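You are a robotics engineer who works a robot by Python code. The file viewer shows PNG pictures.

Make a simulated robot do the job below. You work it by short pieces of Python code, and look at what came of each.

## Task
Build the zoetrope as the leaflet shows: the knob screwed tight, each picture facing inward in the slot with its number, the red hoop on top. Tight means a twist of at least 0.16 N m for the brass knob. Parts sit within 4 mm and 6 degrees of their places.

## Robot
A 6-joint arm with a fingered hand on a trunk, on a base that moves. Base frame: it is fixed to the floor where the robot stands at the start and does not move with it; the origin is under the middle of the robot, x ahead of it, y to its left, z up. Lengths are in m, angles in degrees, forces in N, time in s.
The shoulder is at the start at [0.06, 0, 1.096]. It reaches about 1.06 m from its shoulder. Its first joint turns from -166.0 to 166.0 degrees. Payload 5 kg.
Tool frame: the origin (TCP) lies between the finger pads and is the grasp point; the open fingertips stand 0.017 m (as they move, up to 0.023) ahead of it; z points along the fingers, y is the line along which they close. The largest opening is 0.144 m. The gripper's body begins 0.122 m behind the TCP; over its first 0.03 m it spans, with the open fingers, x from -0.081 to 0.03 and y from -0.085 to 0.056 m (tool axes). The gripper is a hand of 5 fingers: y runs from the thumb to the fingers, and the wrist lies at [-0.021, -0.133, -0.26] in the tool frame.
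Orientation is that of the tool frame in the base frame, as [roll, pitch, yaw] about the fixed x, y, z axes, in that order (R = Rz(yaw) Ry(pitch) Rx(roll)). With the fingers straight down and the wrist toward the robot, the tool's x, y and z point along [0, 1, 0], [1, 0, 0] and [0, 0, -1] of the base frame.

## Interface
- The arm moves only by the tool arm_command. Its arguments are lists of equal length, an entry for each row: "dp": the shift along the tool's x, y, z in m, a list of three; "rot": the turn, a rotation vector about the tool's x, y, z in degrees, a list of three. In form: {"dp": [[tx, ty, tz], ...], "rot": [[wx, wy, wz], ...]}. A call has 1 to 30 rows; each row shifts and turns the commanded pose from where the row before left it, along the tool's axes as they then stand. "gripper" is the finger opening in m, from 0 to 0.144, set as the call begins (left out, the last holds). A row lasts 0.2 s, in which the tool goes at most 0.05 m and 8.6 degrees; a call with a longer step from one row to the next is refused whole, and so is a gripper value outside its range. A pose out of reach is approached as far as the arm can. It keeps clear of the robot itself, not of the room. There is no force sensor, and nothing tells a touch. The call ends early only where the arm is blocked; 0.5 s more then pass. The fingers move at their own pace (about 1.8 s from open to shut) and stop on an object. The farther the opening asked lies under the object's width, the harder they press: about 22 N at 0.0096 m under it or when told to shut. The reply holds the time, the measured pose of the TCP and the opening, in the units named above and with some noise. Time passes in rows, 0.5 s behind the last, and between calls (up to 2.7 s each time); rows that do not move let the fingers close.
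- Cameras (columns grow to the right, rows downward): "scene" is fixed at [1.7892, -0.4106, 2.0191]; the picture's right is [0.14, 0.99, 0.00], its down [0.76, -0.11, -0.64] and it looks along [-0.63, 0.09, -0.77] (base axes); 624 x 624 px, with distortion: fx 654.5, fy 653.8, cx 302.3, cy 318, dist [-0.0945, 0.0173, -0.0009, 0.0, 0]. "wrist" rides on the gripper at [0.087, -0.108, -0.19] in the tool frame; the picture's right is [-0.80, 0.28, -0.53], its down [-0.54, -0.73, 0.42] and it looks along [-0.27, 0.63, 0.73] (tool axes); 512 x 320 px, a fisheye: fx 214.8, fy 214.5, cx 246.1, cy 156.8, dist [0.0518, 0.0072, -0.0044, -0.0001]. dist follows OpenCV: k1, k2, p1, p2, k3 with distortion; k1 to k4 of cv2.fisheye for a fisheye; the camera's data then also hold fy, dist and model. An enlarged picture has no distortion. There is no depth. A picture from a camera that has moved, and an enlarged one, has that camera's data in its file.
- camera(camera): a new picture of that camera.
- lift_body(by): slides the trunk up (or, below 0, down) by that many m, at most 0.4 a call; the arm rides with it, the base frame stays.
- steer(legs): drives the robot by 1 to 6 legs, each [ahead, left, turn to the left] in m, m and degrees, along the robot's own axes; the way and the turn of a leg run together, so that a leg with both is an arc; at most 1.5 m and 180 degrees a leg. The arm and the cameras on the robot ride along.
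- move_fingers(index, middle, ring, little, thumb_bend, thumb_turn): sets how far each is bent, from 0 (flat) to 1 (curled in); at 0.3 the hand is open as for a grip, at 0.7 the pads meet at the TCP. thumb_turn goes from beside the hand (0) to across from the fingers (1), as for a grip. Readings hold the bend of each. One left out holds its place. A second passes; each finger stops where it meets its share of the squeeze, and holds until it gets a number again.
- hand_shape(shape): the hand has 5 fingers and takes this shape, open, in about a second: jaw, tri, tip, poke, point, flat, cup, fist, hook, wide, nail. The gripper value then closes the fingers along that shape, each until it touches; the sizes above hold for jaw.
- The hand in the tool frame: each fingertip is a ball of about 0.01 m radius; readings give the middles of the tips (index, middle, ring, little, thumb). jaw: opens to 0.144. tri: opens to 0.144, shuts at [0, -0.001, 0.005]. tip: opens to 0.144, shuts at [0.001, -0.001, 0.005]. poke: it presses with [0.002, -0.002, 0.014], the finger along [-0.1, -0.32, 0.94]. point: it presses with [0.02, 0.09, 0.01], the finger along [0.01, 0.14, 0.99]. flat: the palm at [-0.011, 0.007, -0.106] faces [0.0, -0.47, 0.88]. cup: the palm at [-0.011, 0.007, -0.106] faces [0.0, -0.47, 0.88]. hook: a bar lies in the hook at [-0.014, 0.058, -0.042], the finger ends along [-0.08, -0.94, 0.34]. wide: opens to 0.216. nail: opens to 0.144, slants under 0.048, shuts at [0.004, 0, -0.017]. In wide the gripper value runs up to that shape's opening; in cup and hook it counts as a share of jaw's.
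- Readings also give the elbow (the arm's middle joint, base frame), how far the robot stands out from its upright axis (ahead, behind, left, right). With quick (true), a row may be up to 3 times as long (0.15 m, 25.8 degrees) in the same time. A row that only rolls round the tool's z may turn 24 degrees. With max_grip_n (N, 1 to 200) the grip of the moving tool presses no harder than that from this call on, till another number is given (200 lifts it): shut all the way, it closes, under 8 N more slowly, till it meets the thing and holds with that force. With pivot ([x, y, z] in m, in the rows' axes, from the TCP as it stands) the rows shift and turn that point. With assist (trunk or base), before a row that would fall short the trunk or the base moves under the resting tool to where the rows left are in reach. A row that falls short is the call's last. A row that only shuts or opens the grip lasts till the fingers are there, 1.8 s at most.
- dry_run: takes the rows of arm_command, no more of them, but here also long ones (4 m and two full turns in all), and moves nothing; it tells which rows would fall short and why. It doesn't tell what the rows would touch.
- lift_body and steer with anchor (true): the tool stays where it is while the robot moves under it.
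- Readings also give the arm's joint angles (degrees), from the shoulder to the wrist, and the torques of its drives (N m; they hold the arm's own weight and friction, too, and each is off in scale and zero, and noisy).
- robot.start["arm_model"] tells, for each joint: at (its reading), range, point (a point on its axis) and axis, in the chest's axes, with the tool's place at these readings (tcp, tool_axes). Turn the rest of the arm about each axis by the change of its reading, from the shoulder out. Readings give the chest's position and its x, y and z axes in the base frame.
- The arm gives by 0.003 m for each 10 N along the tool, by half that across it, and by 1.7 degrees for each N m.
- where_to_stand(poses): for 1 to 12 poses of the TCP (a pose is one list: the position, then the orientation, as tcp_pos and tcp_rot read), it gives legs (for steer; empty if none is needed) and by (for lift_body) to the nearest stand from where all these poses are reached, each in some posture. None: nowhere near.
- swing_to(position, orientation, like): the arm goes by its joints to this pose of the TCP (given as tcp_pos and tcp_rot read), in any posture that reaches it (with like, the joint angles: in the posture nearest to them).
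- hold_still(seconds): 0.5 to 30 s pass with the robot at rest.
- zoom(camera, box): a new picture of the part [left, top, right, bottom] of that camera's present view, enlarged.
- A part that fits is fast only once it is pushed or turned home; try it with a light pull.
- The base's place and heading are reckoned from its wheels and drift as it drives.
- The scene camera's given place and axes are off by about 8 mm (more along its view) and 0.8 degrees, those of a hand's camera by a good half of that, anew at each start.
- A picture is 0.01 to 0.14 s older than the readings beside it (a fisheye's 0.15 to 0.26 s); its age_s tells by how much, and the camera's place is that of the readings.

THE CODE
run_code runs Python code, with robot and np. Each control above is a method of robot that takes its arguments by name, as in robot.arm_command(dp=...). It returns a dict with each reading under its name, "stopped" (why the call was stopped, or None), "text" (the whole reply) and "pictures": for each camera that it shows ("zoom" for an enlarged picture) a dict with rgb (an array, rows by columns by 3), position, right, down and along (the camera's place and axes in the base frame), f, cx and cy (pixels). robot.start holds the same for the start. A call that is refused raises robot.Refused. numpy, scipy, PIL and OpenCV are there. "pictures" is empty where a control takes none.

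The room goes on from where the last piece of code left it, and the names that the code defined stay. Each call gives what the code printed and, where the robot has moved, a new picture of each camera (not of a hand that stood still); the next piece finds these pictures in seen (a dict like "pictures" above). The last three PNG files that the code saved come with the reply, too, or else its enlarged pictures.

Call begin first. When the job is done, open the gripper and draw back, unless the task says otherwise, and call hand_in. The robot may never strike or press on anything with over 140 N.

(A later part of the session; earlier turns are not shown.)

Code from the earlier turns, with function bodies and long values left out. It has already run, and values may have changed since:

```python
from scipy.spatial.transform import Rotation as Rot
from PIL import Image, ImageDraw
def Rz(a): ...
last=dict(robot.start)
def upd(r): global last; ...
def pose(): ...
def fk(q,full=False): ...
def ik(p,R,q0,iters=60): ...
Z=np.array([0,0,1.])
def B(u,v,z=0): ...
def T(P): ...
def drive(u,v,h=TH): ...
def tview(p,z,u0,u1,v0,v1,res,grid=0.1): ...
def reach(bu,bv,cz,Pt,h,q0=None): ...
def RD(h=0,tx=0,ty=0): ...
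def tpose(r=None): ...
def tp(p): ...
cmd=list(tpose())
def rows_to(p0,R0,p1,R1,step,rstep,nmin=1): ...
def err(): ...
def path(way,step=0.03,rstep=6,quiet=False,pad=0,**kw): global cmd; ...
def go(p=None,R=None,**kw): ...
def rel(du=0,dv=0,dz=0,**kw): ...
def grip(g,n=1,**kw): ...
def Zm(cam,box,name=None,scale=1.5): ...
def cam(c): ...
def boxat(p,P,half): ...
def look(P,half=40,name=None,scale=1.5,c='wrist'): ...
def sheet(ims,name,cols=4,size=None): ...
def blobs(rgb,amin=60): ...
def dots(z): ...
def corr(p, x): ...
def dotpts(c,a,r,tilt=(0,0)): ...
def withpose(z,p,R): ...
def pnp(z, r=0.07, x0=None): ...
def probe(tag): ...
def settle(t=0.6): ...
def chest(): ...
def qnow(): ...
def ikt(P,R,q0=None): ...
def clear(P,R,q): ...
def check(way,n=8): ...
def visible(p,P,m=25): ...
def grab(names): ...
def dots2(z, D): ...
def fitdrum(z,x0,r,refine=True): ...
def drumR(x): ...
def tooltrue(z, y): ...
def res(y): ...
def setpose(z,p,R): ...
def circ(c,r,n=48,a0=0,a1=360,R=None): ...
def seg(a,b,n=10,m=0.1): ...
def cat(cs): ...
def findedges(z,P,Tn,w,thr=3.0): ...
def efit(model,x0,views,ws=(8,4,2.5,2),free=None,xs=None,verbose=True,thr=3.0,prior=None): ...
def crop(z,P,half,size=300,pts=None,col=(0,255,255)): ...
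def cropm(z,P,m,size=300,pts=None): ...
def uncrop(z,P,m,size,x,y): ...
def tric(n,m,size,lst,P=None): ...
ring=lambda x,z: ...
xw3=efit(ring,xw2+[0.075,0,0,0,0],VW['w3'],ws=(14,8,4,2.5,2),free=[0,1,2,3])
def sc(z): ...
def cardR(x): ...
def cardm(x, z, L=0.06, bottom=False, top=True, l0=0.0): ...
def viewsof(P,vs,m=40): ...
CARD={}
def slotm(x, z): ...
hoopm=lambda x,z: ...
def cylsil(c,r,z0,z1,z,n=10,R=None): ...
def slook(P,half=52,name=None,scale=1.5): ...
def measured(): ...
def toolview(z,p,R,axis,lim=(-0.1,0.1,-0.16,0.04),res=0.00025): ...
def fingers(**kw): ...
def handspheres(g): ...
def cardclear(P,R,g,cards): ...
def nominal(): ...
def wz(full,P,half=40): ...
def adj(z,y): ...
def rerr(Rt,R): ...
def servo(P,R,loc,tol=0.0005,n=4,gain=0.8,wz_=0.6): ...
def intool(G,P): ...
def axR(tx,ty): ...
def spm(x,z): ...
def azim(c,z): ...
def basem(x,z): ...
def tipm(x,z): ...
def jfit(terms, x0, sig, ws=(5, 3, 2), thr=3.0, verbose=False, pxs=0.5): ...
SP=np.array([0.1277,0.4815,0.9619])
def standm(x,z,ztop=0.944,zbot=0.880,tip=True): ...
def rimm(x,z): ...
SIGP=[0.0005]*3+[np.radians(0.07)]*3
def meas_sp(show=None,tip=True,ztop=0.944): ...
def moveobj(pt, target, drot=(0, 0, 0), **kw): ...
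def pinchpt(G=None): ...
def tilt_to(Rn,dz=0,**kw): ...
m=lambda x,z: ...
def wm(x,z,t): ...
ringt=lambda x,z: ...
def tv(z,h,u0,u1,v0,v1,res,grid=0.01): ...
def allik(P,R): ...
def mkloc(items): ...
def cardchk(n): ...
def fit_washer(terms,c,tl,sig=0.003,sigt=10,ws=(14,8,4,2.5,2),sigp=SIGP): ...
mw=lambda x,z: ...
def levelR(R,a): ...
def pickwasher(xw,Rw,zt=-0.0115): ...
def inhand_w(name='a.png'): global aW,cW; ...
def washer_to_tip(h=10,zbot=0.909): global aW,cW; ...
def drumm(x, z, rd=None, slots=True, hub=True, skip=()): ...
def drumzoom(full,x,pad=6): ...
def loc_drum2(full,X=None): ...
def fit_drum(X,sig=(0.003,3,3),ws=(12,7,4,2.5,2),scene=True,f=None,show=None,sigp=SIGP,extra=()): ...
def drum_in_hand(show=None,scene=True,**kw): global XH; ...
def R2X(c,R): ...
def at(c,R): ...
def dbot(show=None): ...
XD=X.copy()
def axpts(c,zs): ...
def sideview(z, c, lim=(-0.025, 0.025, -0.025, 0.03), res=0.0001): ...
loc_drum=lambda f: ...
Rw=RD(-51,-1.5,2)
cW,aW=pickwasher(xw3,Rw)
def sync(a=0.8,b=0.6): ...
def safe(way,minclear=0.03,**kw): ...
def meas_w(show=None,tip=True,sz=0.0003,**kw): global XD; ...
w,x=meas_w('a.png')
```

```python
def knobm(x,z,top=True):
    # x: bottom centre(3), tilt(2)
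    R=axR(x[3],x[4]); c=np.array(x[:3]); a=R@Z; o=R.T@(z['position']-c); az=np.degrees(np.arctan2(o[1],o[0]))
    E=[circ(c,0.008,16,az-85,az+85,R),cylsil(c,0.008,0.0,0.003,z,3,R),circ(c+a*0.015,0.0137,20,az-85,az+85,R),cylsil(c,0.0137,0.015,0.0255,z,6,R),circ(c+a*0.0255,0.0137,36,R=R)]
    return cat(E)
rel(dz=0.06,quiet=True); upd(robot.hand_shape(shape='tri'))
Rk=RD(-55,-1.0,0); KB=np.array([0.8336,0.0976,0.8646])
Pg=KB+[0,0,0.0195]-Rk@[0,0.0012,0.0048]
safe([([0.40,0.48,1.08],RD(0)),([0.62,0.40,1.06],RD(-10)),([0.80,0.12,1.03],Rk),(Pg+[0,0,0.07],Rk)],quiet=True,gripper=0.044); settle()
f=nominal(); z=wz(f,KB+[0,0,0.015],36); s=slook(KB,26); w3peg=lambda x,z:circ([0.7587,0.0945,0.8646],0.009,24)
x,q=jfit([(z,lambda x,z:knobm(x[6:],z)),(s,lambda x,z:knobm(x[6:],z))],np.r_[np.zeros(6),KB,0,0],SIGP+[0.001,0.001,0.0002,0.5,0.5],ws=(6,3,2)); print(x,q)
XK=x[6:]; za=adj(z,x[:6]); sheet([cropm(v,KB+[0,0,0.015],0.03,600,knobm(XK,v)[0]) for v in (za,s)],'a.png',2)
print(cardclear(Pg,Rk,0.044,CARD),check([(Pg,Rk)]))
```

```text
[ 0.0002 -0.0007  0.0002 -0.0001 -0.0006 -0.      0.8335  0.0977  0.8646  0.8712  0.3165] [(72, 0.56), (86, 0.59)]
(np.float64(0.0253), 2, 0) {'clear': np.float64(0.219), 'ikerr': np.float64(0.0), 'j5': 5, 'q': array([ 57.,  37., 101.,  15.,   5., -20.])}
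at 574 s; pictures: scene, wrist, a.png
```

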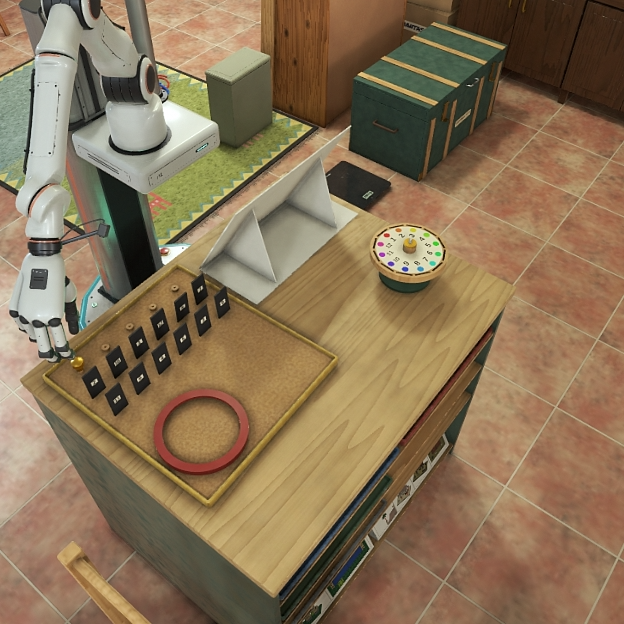

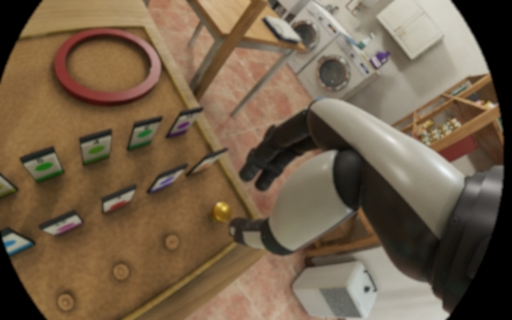

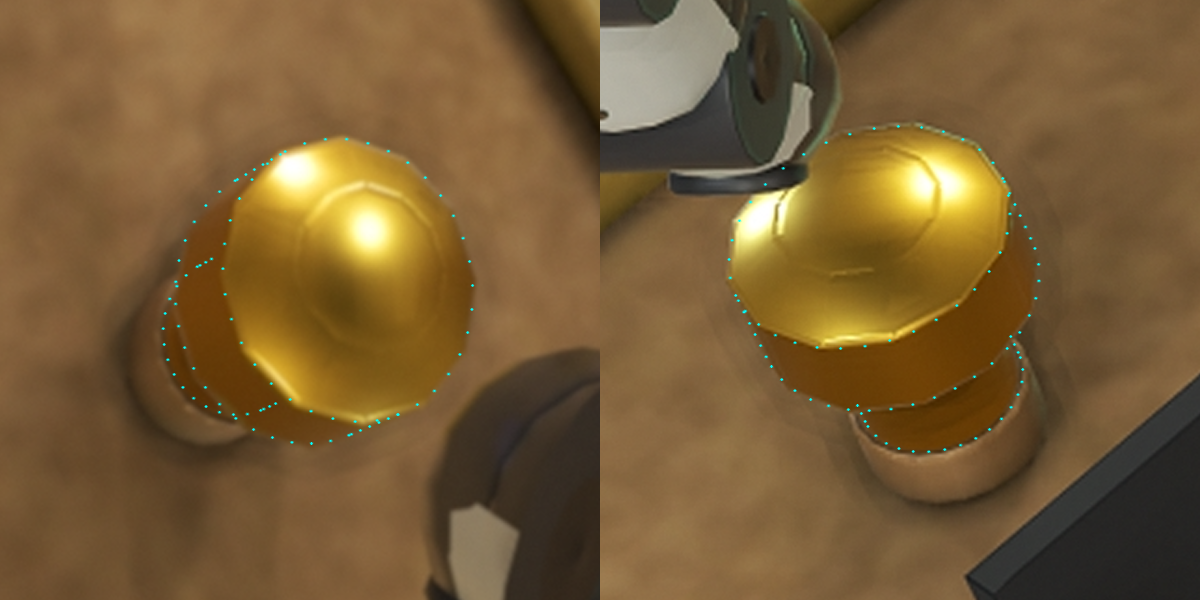

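```python
def poly(c,r,yaw,R,ks,n=3):
    E=[]
    for k in ks:
        a0,a1=np.radians(yaw+30*k),np.radians(yaw+30*k+30)
        E.append(seg(c+R@[r*np.cos(a0),r*np.sin(a0),0],c+R@[r*np.cos(a1),r*np.sin(a1),0],n,0.2))
    return cat(E)
def knobp(x,z,y0=None,RK=0.014,h1=0.015,h2=0.0255):
    R=axR(x[3],x[4]); c=np.array(x[:3]); a=R@Z; o=R.T@(z['position']-c); az=np.degrees(np.arctan2(o[1],o[0]))
    y0=x[5] if y0 is None else y0; k0=int(np.round((azim(KREF[0],z)-KREF[1])/30))
    return cat([circ(c,0.008,16,az-85,az+85,R),poly(c+a*h1,RK,x[5],R,range(k0-3,k0+3)),poly(c+a*h2,RK,x[5],R,range(12))])
best=[]
for y in range(0,30,5):
    KREF=(KB,y); x,q=jfit([(za,lambda x,z:knobp(x[6:12],z,RK=x[12],h1=x[13],h2=x[14])),(s,lambda x,z:knobp(x[6:12],z,RK=x[12],h1=x[13],h2=x[14]))],np.r_[np.zeros(6),XK[:3],0,0,y,0.014,0.015,0.0255],SIGP+[0.001,0.001,0.0002,0.01,0.01,5,.001,.001,.001],ws=(3,2)); best.append((q[0][1]+q[1][1],x[6:]))
b=max(best,key=lambda t:t[0]); print(b); XK=b[1][:6]; KD=dict(RK=b[1][6],h1=b[1][7],h2=b[1][8]); KREF=(KB,XK[5])
Rk=RD(-85,-1.0,0); Pg=XK[:3]+[0,0,0.0195]-Rk@[0,0.0012,0.0048]
print(cardclear(Pg,Rk,0.044,CARD),check([(Pg+[0,0,0.07],Rk),(Pg,Rk)]))
lock=mkloc([(KB+[0,0,0.015],36,lambda x,z:knobp(XK,z,**KD))])
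safe([(Pg+[0,0,0.07],Rk),(Pg+[0,0,0.03],Rk)],step=0.012,rstep=4,quiet=True); servo(Pg+[0,0,0.03],Rk,lock,tol=0.001,n=2)
rel(dz=-0.03,step=0.005,quiet=True); f=servo(Pg,Rk,lock,tol=0.0006,n=4,wz_=1); print(last['fingertips'])
grip(0.0,8,max_grip_n=12); settle(); f=nominal(); z1=wz(f,KB+[0,0,0.015],36); s1=slook(KB+[0,0,0.015],26)
sheet([cropm(v,KB+[0,0,0.015],0.04,600,knobp(XK,v,**KD)[0]) for v in (z1,s1)],'a.png',2)
```

```text
(1.52, array([ 0.8337,  0.0977,  0.8645, -0.0007,  0.0018,  2.7435,  0.014 ,  0.0154,  0.0265]))
(np.float64(0.0496), 2, 0) {'clear': np.float64(0.226), 'ikerr': np.float64(0.0), 'j5': 14, 'q': array([ 50.,  38.,  98., -71.,  27.,  84.])}
  servo e [-0.54  0.57 -0.1 ] [ 0.1   0.14 -0.16]
  servo e [-1.25 -0.46 -0.42] [ 0.04  0.24 -0.03]
  servo e [-0.28 -0.1   0.17] [ 0.18  0.09 -0.09]
[[0.0112, 0.0317, 0.0063], [-0.0125, 0.0325, 0.006], [-0.0365, -0.0094, -0.0787], [-0.0504, -0.0113, -0.0877], [-0.0005, -0.0338, 0.0042]]
gap 0.0215 tips [0.0119, 0.0172, 0.0054] [-0.0115, 0.0197, 0.0047] [-0.0001, -0.0226, 0.0038] err [0.6 0.4 0.7]
at 584 s; pictures: scene, wrist, a.png
```

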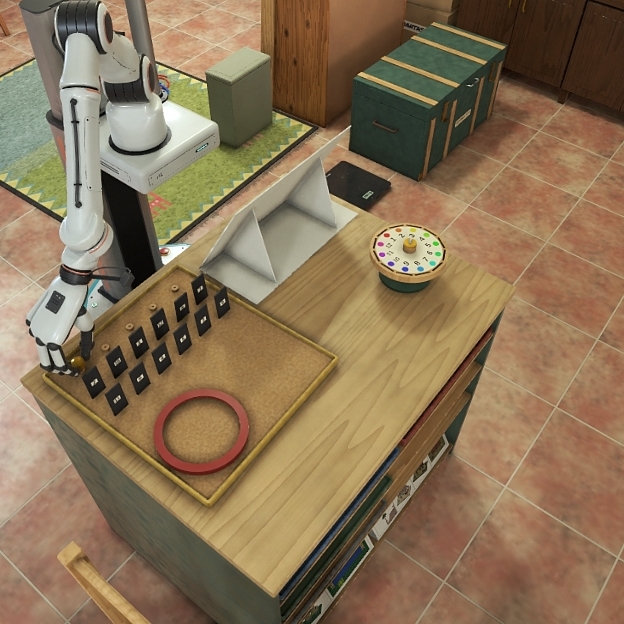

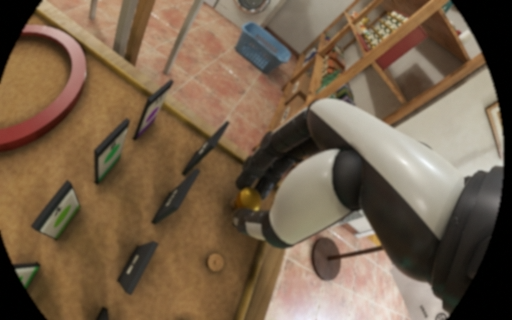

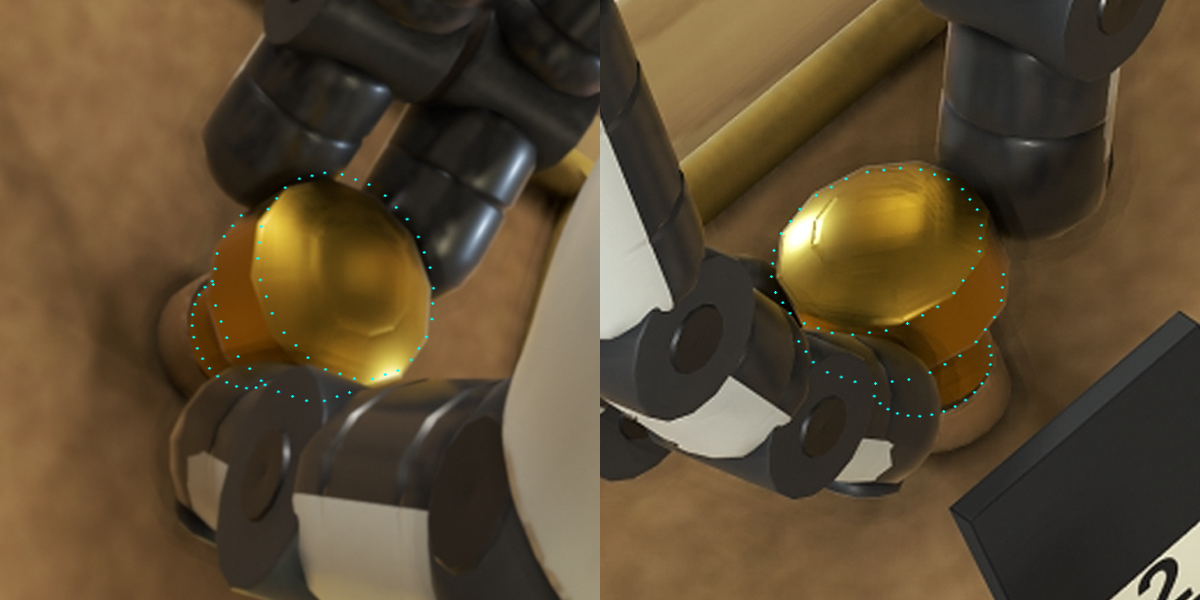

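```python
G=f['tp']; KH=(intool(G,XK[:3]),G[1].T@Rz(XK[5]))
def knob_in_hand(show=None,drum=False,ws=(8,4,2.5,2),scene=True,sigc=0.002,sigt=4):
    global KH,KREF
    settle(0.5); f=nominal(); p,R=f['tp']; X0=R2X(p+R@KH[0],R@KH[1]); x0=np.r_[X0[:3],X0[4],X0[5],X0[3]]
    z=wz(f,x0[:3]+[0,0,0.015],36); s=slook(x0[:3]+[0,0,0.01],26); m=lambda x,z:knobp(x[6:12],z,**KD)
    terms=[(z,m)]+([(s,m)] if scene else [])
    if drum: terms.append((drumzoom(f,XD),lambda x,z:drumm(XD,z)))
    best=None
    for dy in (0,-10,10):
        xx=x0+[0,0,0,0,0,dy]; KREF=(xx[:3],xx[5])
        x,q=jfit(terms,np.r_[np.zeros(6),xx],SIGP+[sigc]*3+[sigt,sigt,6],ws=ws); sc_=sum(a*b for a,b in q)
        if best is None or sc_>best[0]+1: best=(sc_,x,q,KREF)
    _,x,q,KREF=best; k=x[6:12]; za=adj(z,x[:6]); G=za['tp']; KH=(intool(G,k[:3]),G[1].T@axR(k[3],k[4])@Rz(k[5]))
    print('knob',k.round(4),'-SP',((k[:3]-SP)*1000).round(2),'in tool',(KH[0]*1000).round(2),(KH[1]@Z).round(3),q,'gap',last['finger_gap'])
    if show: sheet([cropm(v,k[:3]+[0,0,0.01],0.035,600,knobp(k,v,**KD)[0]) for v in (za,s)],show,2)
    return k,G
rel(dz=0.012,step=0.002,quiet=True); rel(dz=0.02,step=0.005,quiet=True); k,G=knob_in_hand('a.png')
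```

```text
knob [ 0.8327  0.0964  0.897  -1.0991 -1.2882  2.2522] -SP [ 705.04 -385.09  -64.93] in tool [-0.37  0.3  24.12] [ 0.024 -0.007 -1.   ] [(55, 0.71), (50, 0.58)] gap 0.02
at 587 s; pictures: scene, wrist, a.png
```

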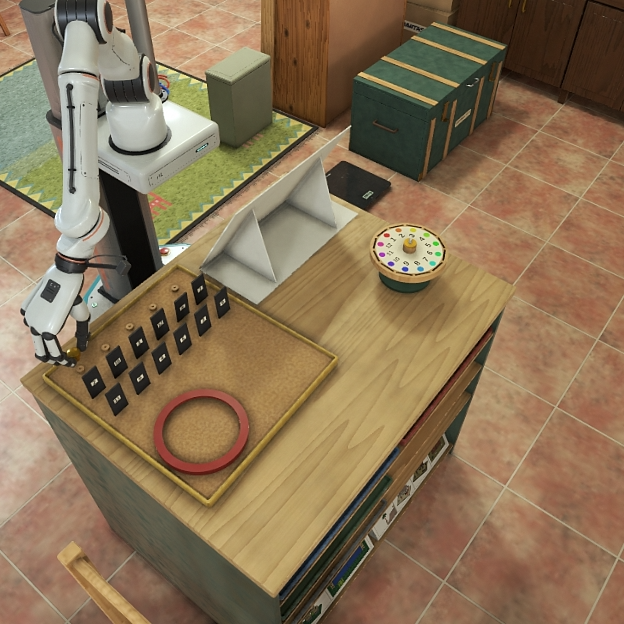

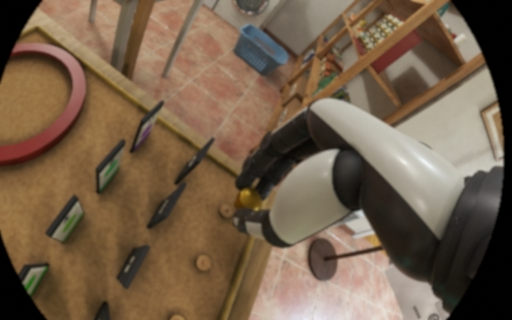

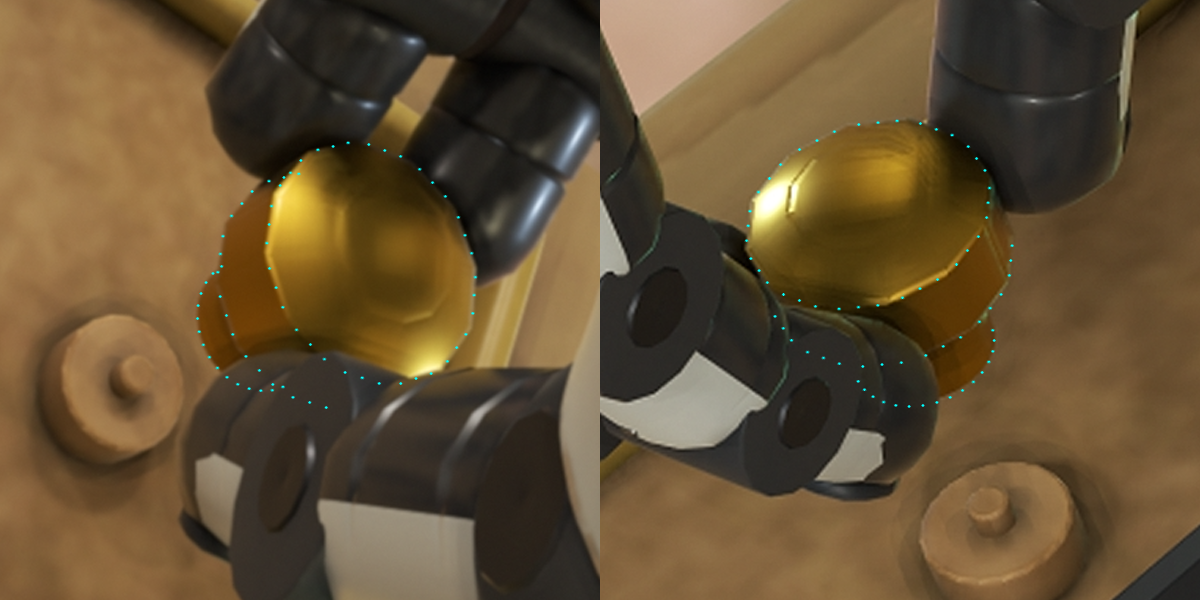

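```python
def kat(c,h): R=levelR(RD(h),KH[1]@Z); return np.array(c)-R@KH[0],R
for h in (65,55,45,-45,-55,-65): print(h,ikt(*kat(SP-[0,0,0.006],h),[-5,50,70,0,40,-h])[0].round(0),round(ikt(*kat(SP-[0,0,0.006],h),[-5,50,70,0,40,-h])[1],4))
rel(dz=0.1,step=0.015,quiet=True)
safe([([0.72,0.25,1.05],RD(-70)),([0.60,0.42,1.06],RD(0)),kat([0.40,0.48,1.03],40),kat([SP[0],SP[1],1.03],45),kat(SP+[0,0,0.02],45)],step=0.022,rstep=5)
k,G=knob_in_hand('a.png',drum=True)
```

```text
65 [ -1.  66.  34.  13.  80. -97.] 0.0
55 [ -2.  59.  48.  18.  67. -87.] 0.0
45 [ -2.  54.  56.  20.  55. -75.] 0.0
-45 [-18.  52.  58. -57.  66.  64.] 0.0
-55 [-19.  57.  50. -60.  77.  67.] 0.0
-65 [-20.  63.  39. -64.  91.  67.] 0.0
at [0.1286 0.4836 1.0021] err mm [ 0.7  2.  -3.9] deg [-0.01 -0.11 -0.19] gap 0.0194
knob [  0.1286   0.4836   0.978   -1.5965  -0.2982 131.1596] -SP [ 0.94  2.06 16.07] in tool [-0.17  0.08 24.17] [ 0.008  0.011 -1.   ] [(57, 0.68), (59, 0.68), (270, 0.96)] gap 0.0194
at 601 s; pictures: scene, wrist, a.png
```

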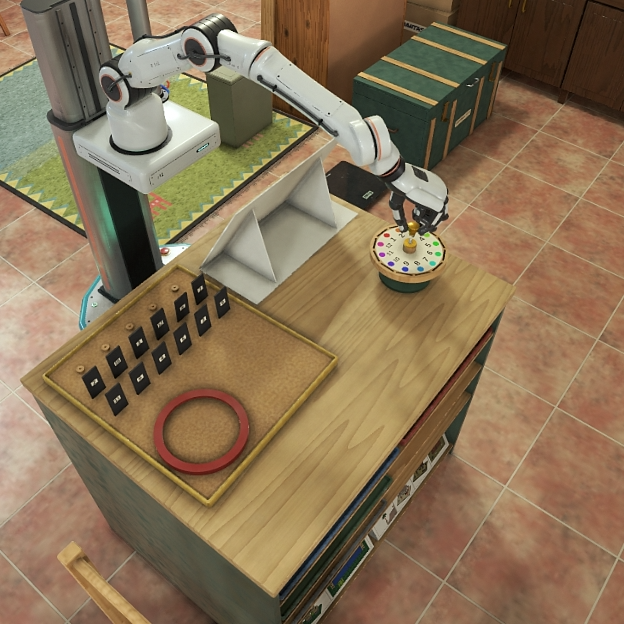

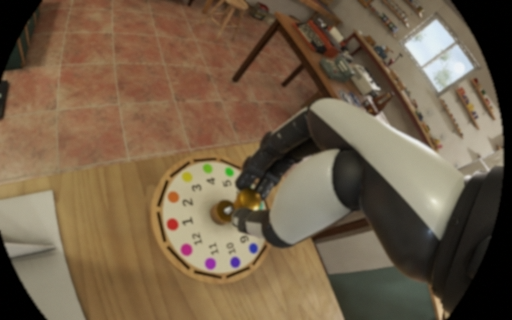

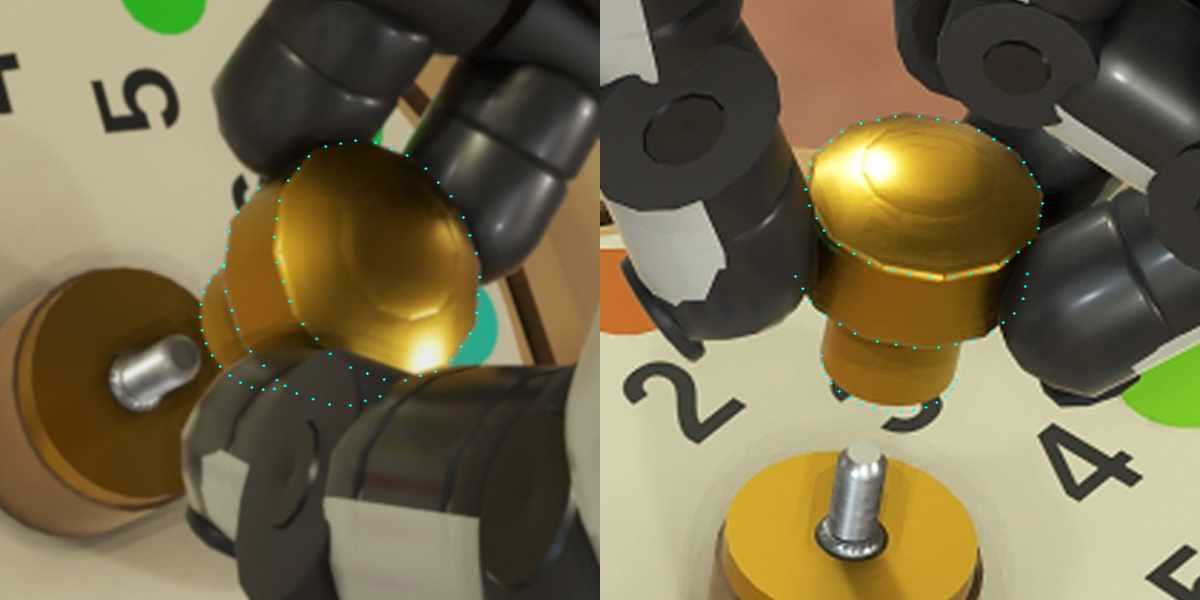

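```python
_kp=knobp
def knobp(x,z,**kw):
    return cat([_kp(x,z,**kw),cylsil(np.array(x[:3]),0.008,0.0,0.0075 if 'tp' not in z else 0.002,z,6 if 'tp' not in z else 2,axR(x[3],x[4]))])
moveobj(k[:3],SP+[0,0,0.011],quiet=True); k,G=knob_in_hand('a.png',drum=True)
moveobj(k[:3],SP+[0,0,0.003],(-k[3],-k[4],0),step=0.003,quiet=True); k,G=knob_in_hand('b.png',drum=True,ws=(4,2.5,2))
```

```text
knob [  0.1278   0.4812   0.9747  -1.7842  -0.3733 131.54  ] -SP [ 0.09 -0.26 12.82] in tool [-0.04 -0.02 24.11] [ 0.006  0.014 -1.   ] [(58, 0.67), (75, 0.68), (266, 0.95)] gap 0.0194
knob [  0.1283   0.4793   0.964   -0.0029  -0.0446 130.1848] -SP [ 0.65 -2.19  2.15] in tool [-0.1   0.02 24.14] [ 0.009  0.013 -1.   ] [(56, 0.7), (73, 0.58), (269, 0.95)] gap 0.0194
at 604 s; pictures: scene, wrist, a.png, b.png
```

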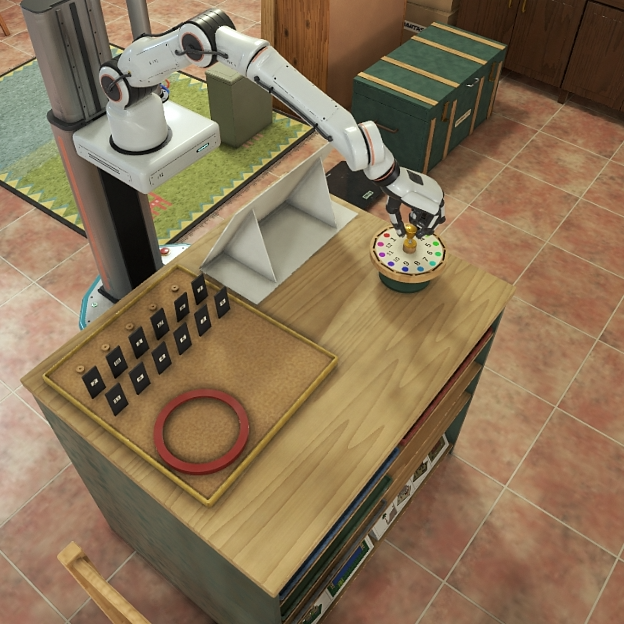

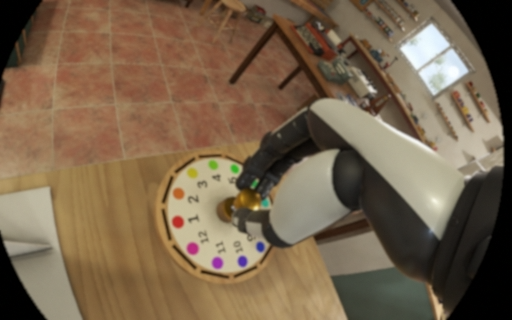

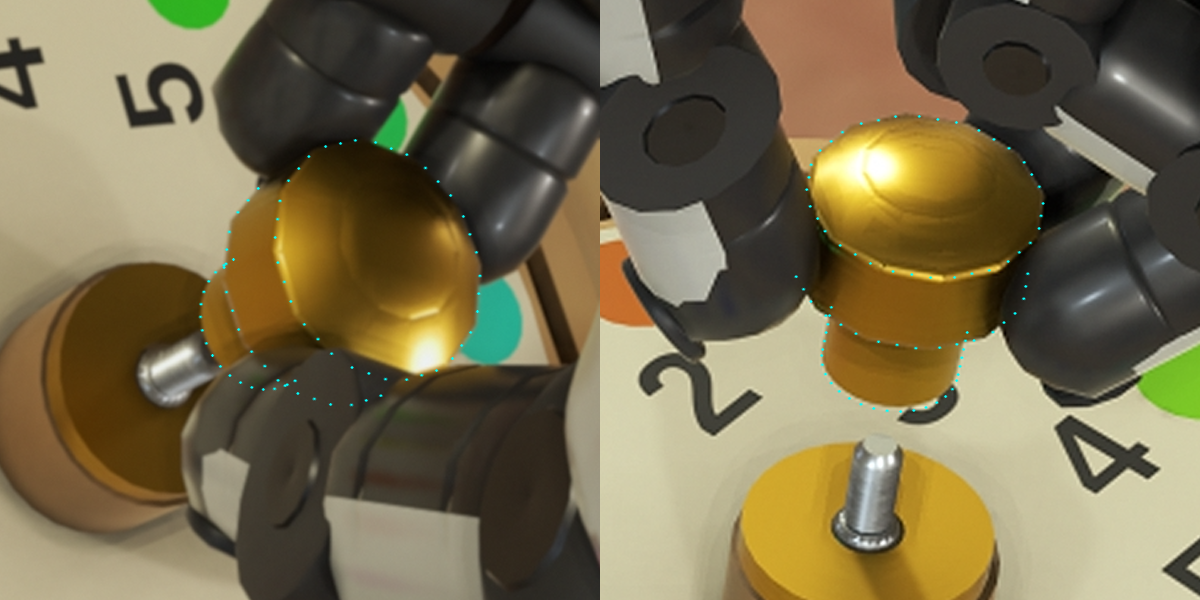

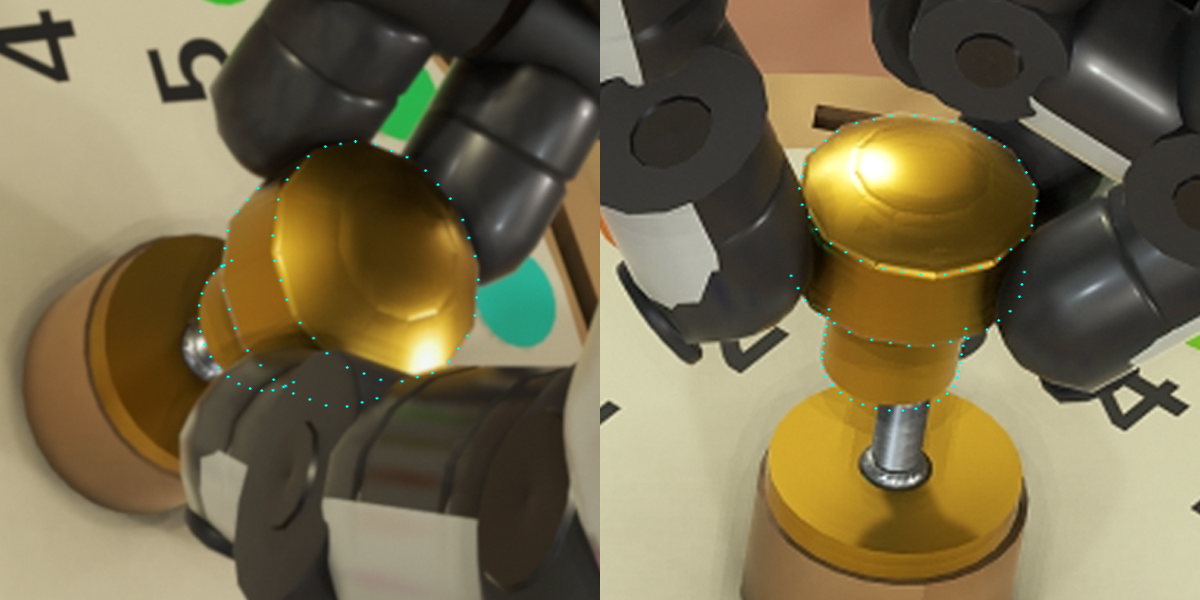

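```python
for i in range(4):
    if np.linalg.norm((k[:3]-SP)[:2])<0.0005: break
    moveobj(k[:3],k[:3]+0.8*(SP+[0,0,0.0015]-k[:3]),quiet=True); k,G=knob_in_hand(drum=True,ws=(4,2.5,2))
for i in range(4):
    z0=k[2]; go(cmd[0]+np.r_[(SP-k[:3])[:2]*0.5,-0.0028],step=0.001,quiet=True); k,G=knob_in_hand('a.png',drum=True,ws=(4,2.5,2)); print('   dz',round((k[2]-z0)*1000,2),'cmd-true',((cmd[0]-G[0])*1000).round(1))
    if k[2]-z0>-0.001: break
```

```text
knob [  0.1278   0.4817   0.965    0.0054  -0.1414 129.4313] -SP [0.09 0.25 3.05] in tool [ 0.05 -0.07 23.85] [ 0.01   0.014 -1.   ] [(54, 0.59), (74, 0.69), (269, 0.95)] gap 0.0194
knob [  0.1274   0.4818   0.9632  -0.7432  -0.4236 123.1017] -SP [-0.26  0.27  1.25] in tool [ 0.15 -0.12 23.7 ] [ 0.005  0.027 -1.   ] [(56, 0.59), (76, 0.68), (273, 0.93)] gap 0.0194
   dz -1.8 cmd-true [-0.8  0.4 -2.2]
knob [  0.1275   0.4816   0.9602   0.2082  -0.7429 131.0976] -SP [-0.18  0.09 -1.72] in tool [-0.33 -0.05 24.03] [ 0.019  0.019 -1.   ] [(55, 0.56), (72, 0.57), (263, 0.97)] gap 0.0194
   dz -2.98 cmd-true [-0.4  0.8 -2.3]
knob [  0.1278   0.4814   0.958    0.2765  -0.7579 131.3165] -SP [ 0.08 -0.13 -3.89] in tool [-0.33 -0.11 24.  ] [ 0.02   0.018 -1.   ] [(60, 0.6), (75, 0.67), (266, 0.95)] gap 0.0194
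   dz -2.17 cmd-true [-0.6  1.  -3. ]
knob [  0.1282   0.482    0.954    0.3494  -0.6143 132.1657] -SP [ 0.47  0.46 -7.91] in tool [-0.42 -0.04 24.1 ] [ 0.019  0.016 -1.   ] [(58, 0.62), (76, 0.63), (264, 0.94)] gap 0.0194
   dz -4.01 cmd-true [-1.   0.6 -1.8]
at 610 s; pictures: scene, wrist, a.png
```

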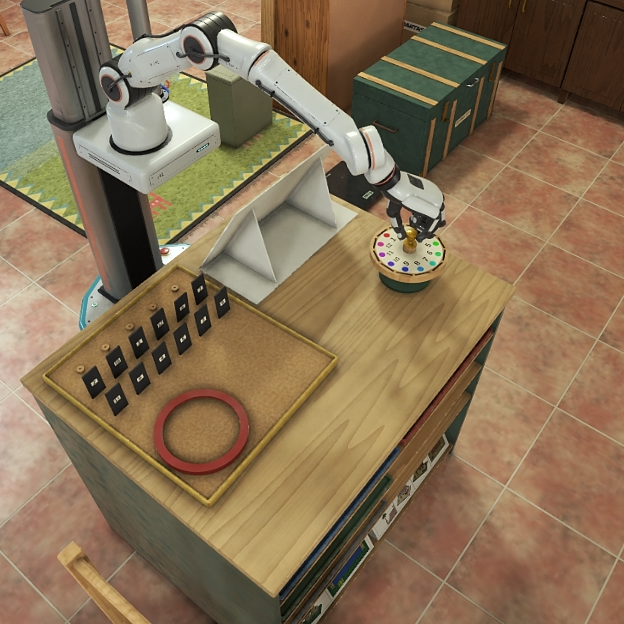

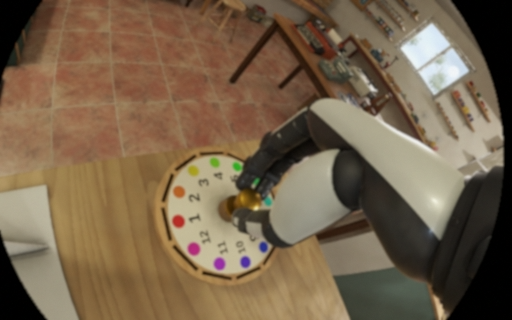

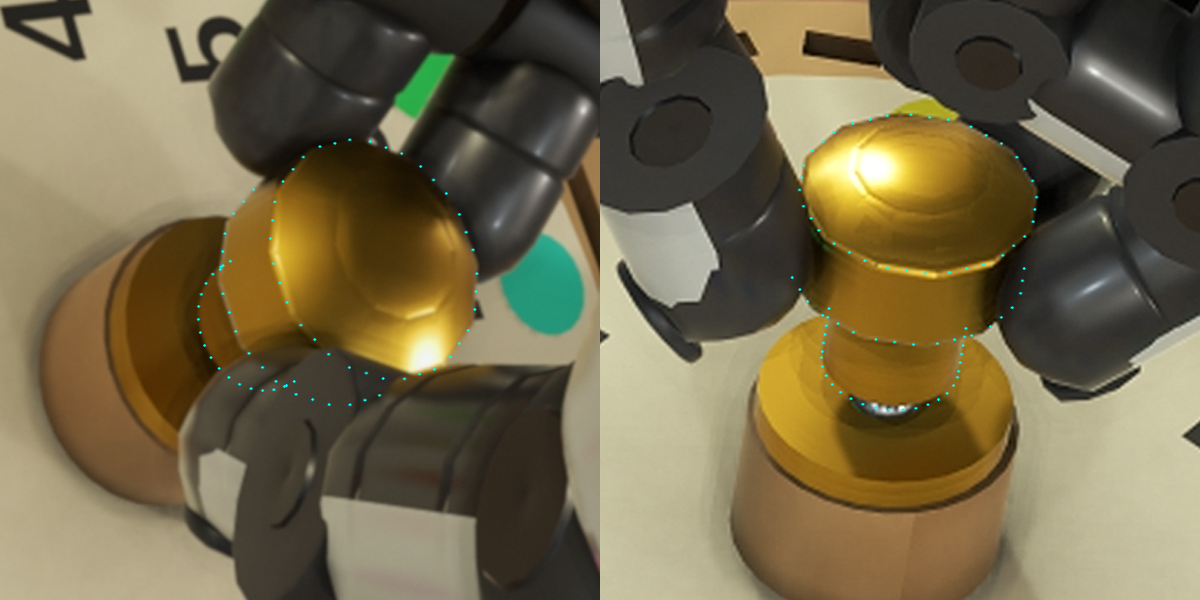

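```python
for i in range(4):
    z0=k[2]; go(cmd[0]+np.r_[(SP-k[:3])[:2]*0.3,-0.002],step=0.001,quiet=True); k,G=knob_in_hand('a.png',drum=True,ws=(4,2.5,2)); print('   dz',round((k[2]-z0)*1000,2),'cmd-true',((cmd[0]-G[0])*1000).round(1),last['joint torques'])
    if (cmd[0]-G[0])[2]<-0.0043: break
```

```text
knob [  0.1281   0.4821   0.9539   0.4702  -0.4276 131.5237] -SP [ 0.35  0.58 -7.97] in tool [-0.49 -0.06 23.91] [ 0.018  0.012 -1.   ] [(58, 0.6), (76, 0.54), (265, 0.94)] gap 0.0194
   dz -0.06 cmd-true [-0.9  0.4 -3.6] [-1.3, -30.96, 0.05, -11.79, 1.61, 0.3, 0.26]
knob [  0.1281   0.4819   0.954    0.2455  -0.4742 132.2634] -SP [ 0.42  0.44 -7.95] in tool [-0.42 -0.49 23.51] [ 0.016  0.016 -1.   ] [(55, 0.64), (76, 0.64), (258, 0.97)] gap 0.02
   dz 0.02 cmd-true [-0.9 -0.  -5.2] [-1.21, -28.38, -0.1, -10.81, 1.28, 0.16, 0.17]
at 613 s; pictures: scene, wrist, a.png
```

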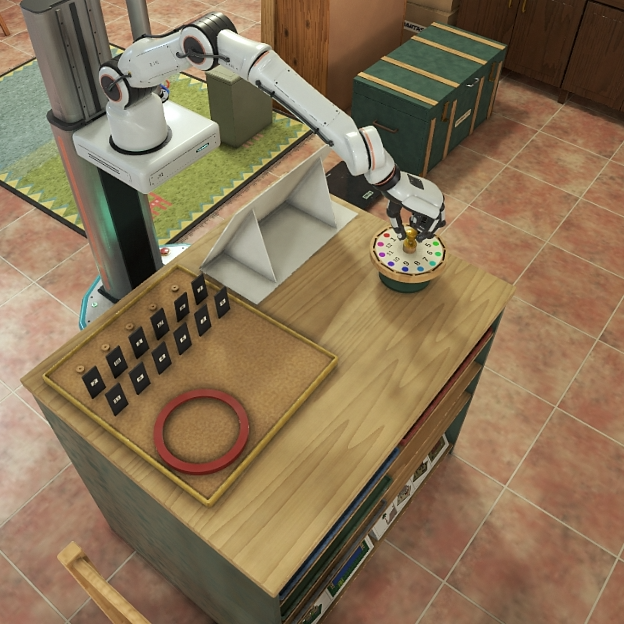

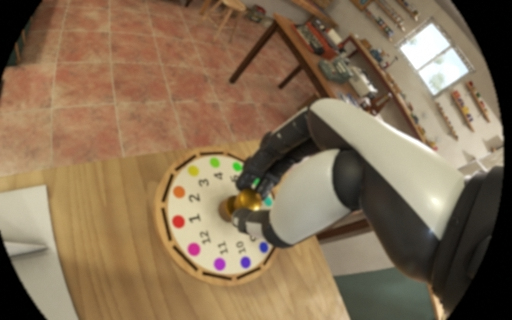

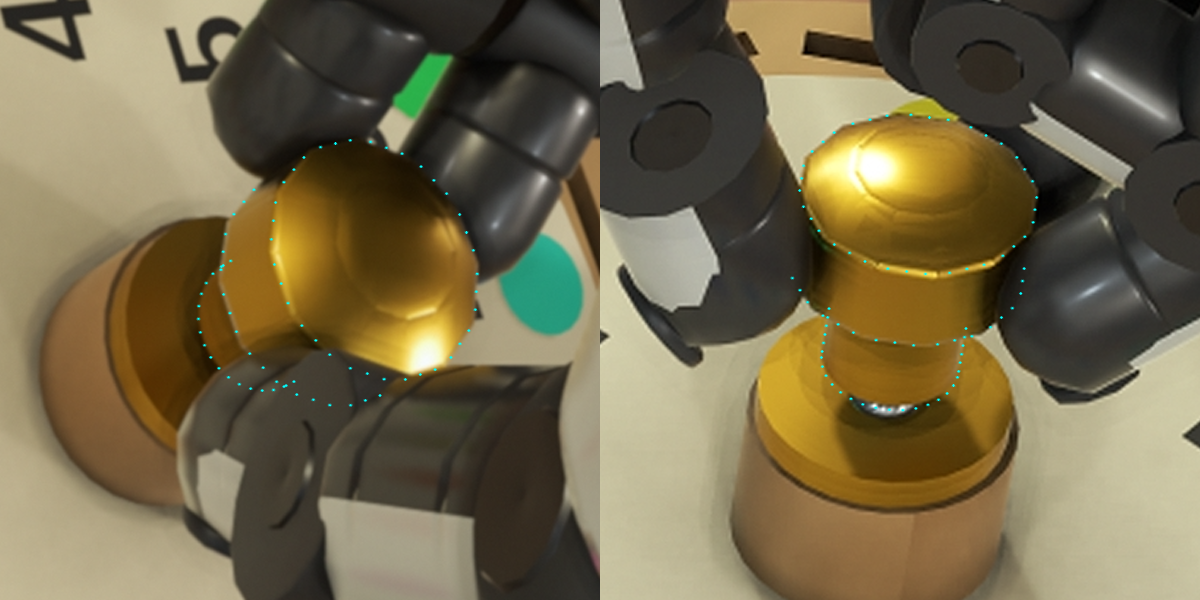

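```python
def turn_about(c,ang,dz=0,rstep=6,**kw):
    n=int(np.ceil(abs(ang)/rstep)); p0,R0=cmd[0].copy(),cmd[1].copy(); c=np.array(c)
    way=[(c+Rz(ang*i/n)@(p0-c)+[0,0,dz*i/n],Rz(ang*i/n)@R0) for i in range(1,n+1)]
    return path(way,rstep=rstep+0.5,**kw)
def heading(R=None):
    R=cmd[1] if R is None else R; return np.degrees(np.arctan2(-R[0,1],R[1,1]))
rel(dz=0.001,quiet=True)
for a in (-50,-50):
    turn_about(cmd[0]+cmd[1]@KH[0],a,dz=-0.0002); print(last['joint torques'])
    k,G=knob_in_hand('a.png',drum=True,ws=(5,3,2),scene=(heading()>20 or heading()<-50)); print('h',heading(),heading(G[1]),'cmd-true',((cmd[0]-G[0])*1000).round(1))
```

```text
at [0.1268 0.4818 0.9771] err mm [-0.1 -0.3  4. ] deg [ 0.04  0.06 -0.2 ] gap 0.0203
[0.36, -28.14, -0.13, -11.48, -0.59, -1.38, 0.09]
knob [ 0.1282  0.4814  0.9542  0.0533 -0.9619 82.9805] -SP [ 0.48 -0.05 -7.7 ] in tool [ 0.19 -0.64 23.05] [ 0.019  0.016 -1.   ] [(58, 0.67), (248, 0.96)] gap 0.0203
h -5.106024650962221 -5.195575083865376 cmd-true [-1.5  0.5 -4.2]
at [0.1285 0.4817 0.9772] err mm [ 1.5 -0.   4.3] deg [-0.06  0.03  0.1 ] gap 0.0209
[-0.56, -30.82, 0.37, -10.15, -1.26, -0.12, 0.03]
knob [ 0.1276  0.4815  0.9546 -0.1676 -1.1766 33.9632] -SP [-0.05 -0.02 -7.27] in tool [ 0.55 -0.2  22.52] [ 0.018  0.007 -1.   ] [(56, 0.77), (31, 0.45), (242, 0.97)] gap 0.0209
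h -55.106024650962226 -54.97184395029757 cmd-true [-0.8  1.  -4.3]
at 619 s; pictures: scene, wrist, a.png
```

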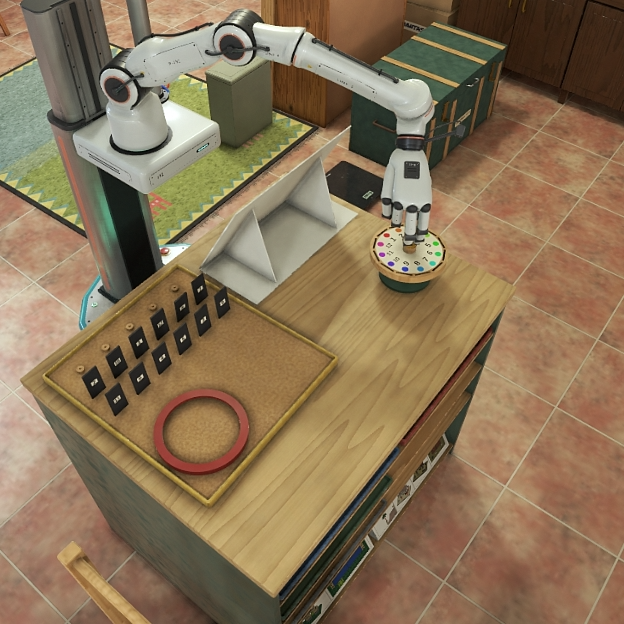

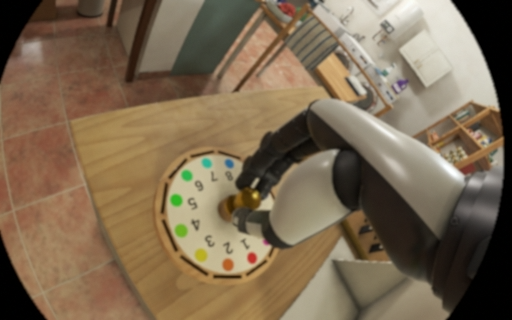

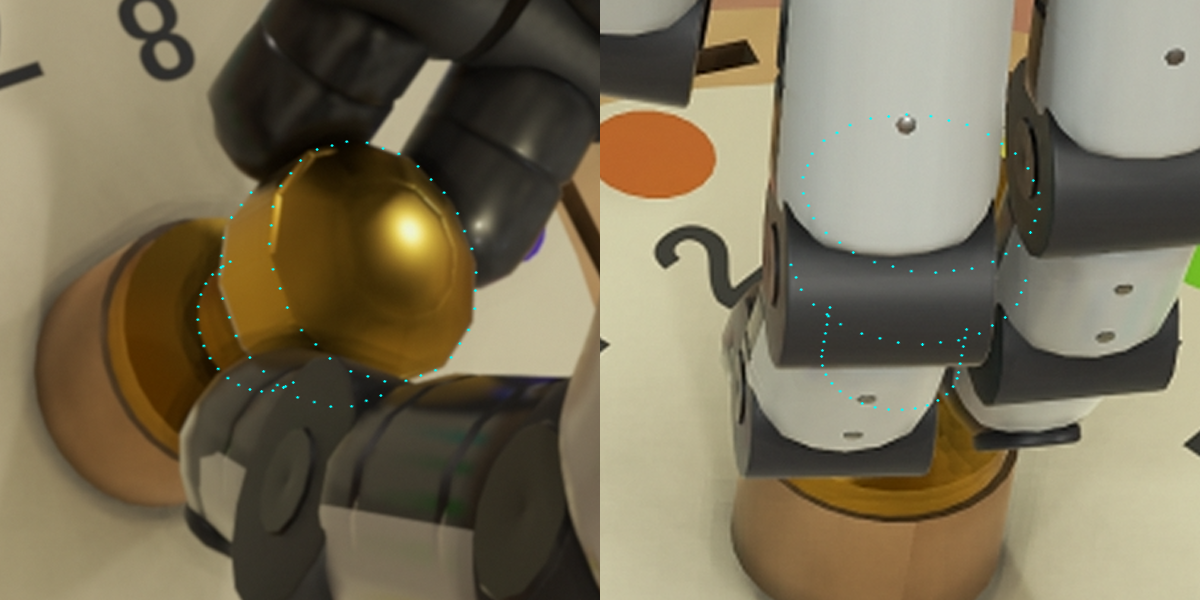

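```python
def knob_alone(zk,show=None):
    global KREF,XD
    settle(0.4); s=slook([SP[0],SP[1],zk+0.012],26); best=None
    for y in (0,7.5,15,22.5):
        KREF=(np.array([SP[0],SP[1],zk]),y)
        x,q=jfit([(s,lambda x,z:knobp(x[6:12],z,**KD))],np.r_[np.zeros(6),SP[0],SP[1],zk,0,0,y],[0]*6+[0.00005,0.0005,0.002,0,0,6],ws=(5,3,2)); sc_=q[0][0]*q[0][1]
        if best is None or sc_>best[0]: best=(sc_,x[6:],q,KREF)
    k=best[1]; KREF=best[3]
    if show: Image.fromarray(cropm(s,k[:3]+[0,0,0.008],0.03,700,knobp(k,s,**KD)[0])).save(show)
    print('knob z %.2f dv %.2f yaw %.1f'%((k[2]-SP[2])*1000,(k[1]-SP[1])*1000,k[5]%30),best[2]); return k,s
rel(dz=0.002,quiet=True); grip(0.046,4); sync(0.8,0.5)
turn_about([SP[0],SP[1],0],110,rstep=8)
k,s=knob_alone(0.9538,'a.png')
```

```text
gap 0.0455 tips [0.0133, 0.0328, 0.0062] [-0.012, 0.033, 0.006] [0.0006, -0.0336, 0.0044] err [-0.2 -1.4  3.6]
at [0.1291 0.4812 0.9768] err mm [ 0.3  0.3 -1. ] deg [-0.17  0.08  0.05] gap 0.0455
Traceback (most recent call last):
  File "code86", line 14, in <module>
    k,s=knob_alone(0.9538,'a.png')
        ~~~~~~~~~~^^^^^^^^^^^^^^^^
  File "code86", line 4, in knob_alone
    settle(0.4); s=slook([SP[0],SP[1],zk+0.012],26); best=None
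    ~~~~~~^^^^^
  File "code21", line 2, in settle
    def settle(t=0.6): return upd(robot.hold_still(seconds=t))
                                  ~~~~~~~~~~~~~~~~^^^^^^^^^^^
Refused: 0.4 is not a number from 0.5 to 30
at 625 s; pictures: scene, wrist
```

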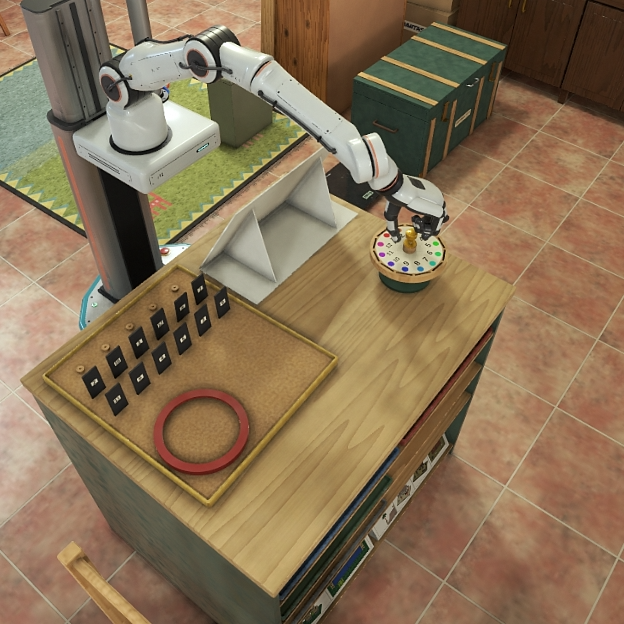

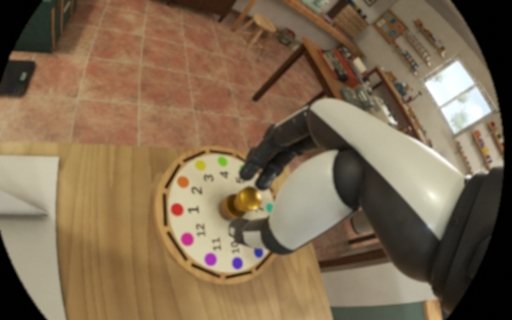

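```python
def settle(t=0.6): return upd(robot.hold_still(seconds=max(0.5,t)))
k,s=knob_alone(0.9538,'a.png')
def stroke(k,N=10,press=0.0012,ang=-110,rstep=7):
    R=RD(55,-1.0,0); Pg=np.array([SP[0],SP[1],k[2]+0.0205])-R@[0,0.0003,0.0048]
    go(Pg,R,quiet=True); settle(0.5); f=loc_drum2(nominal(),XD); e=Pg-f['tp'][0]
    if np.linalg.norm(e)>0.0008: go(cmd[0]+0.8*e,quiet=True)
    c=cmd[0]+R@[0,0.0003,0.0048]-0.0*e
    r=upd(robot.arm_command(dp=[[0,0,0]]*4,rot=[[0,0,0]]*4,gripper=0.0,max_grip_n=N)); g0=r['finger_gap']
    rel(dz=-press,quiet=True)
    turn_about(c,ang,dz=-0.0003,rstep=rstep,quiet=True); settle(0.5); e1,er=err(); g1=last['finger_gap']; tq=last['joint torques']
    rel(dz=press,quiet=True); upd(robot.arm_command(dp=[[0,0,0]]*3,rot=[[0,0,0]]*3,gripper=0.046)); sync(0.5,0.5)
    turn_about([SP[0],SP[1],0],-ang,rstep=8,quiet=True); sync(0.5,0.5)
    print('pre e',(e*1000).round(1),'gap',g0,g1,'end err',(e1*1000).round(1),er.round(2),tq[-1],end=' | ')
    return knob_alone(k[2]-0.0003,'b.png')
for i in range(2): k,s=stroke(k)
```

```text
knob z -8.00 dv 0.25 yaw 6.1 [(74, 0.66)]
pre e [-0.2  0.6  0.2] gap 0.0181 0.0186 end err [-0.3  1.4  0.9] [ 0.17 -0.24  0.5 ] -0.13 | knob z -8.80 dv -0.10 yaw 12.8 [(76, 0.68)]
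pre e [-1.2 -0.4  0.5] gap 0.0184 0.0191 end err [-0.1  1.   1.8] [-0.08 -0.06 -0.  ] -0.07 | knob z -9.47 dv -0.07 yaw 28.6 [(77, 0.69)]
at 653 s; pictures: scene, wrist, a.png, b.png
```

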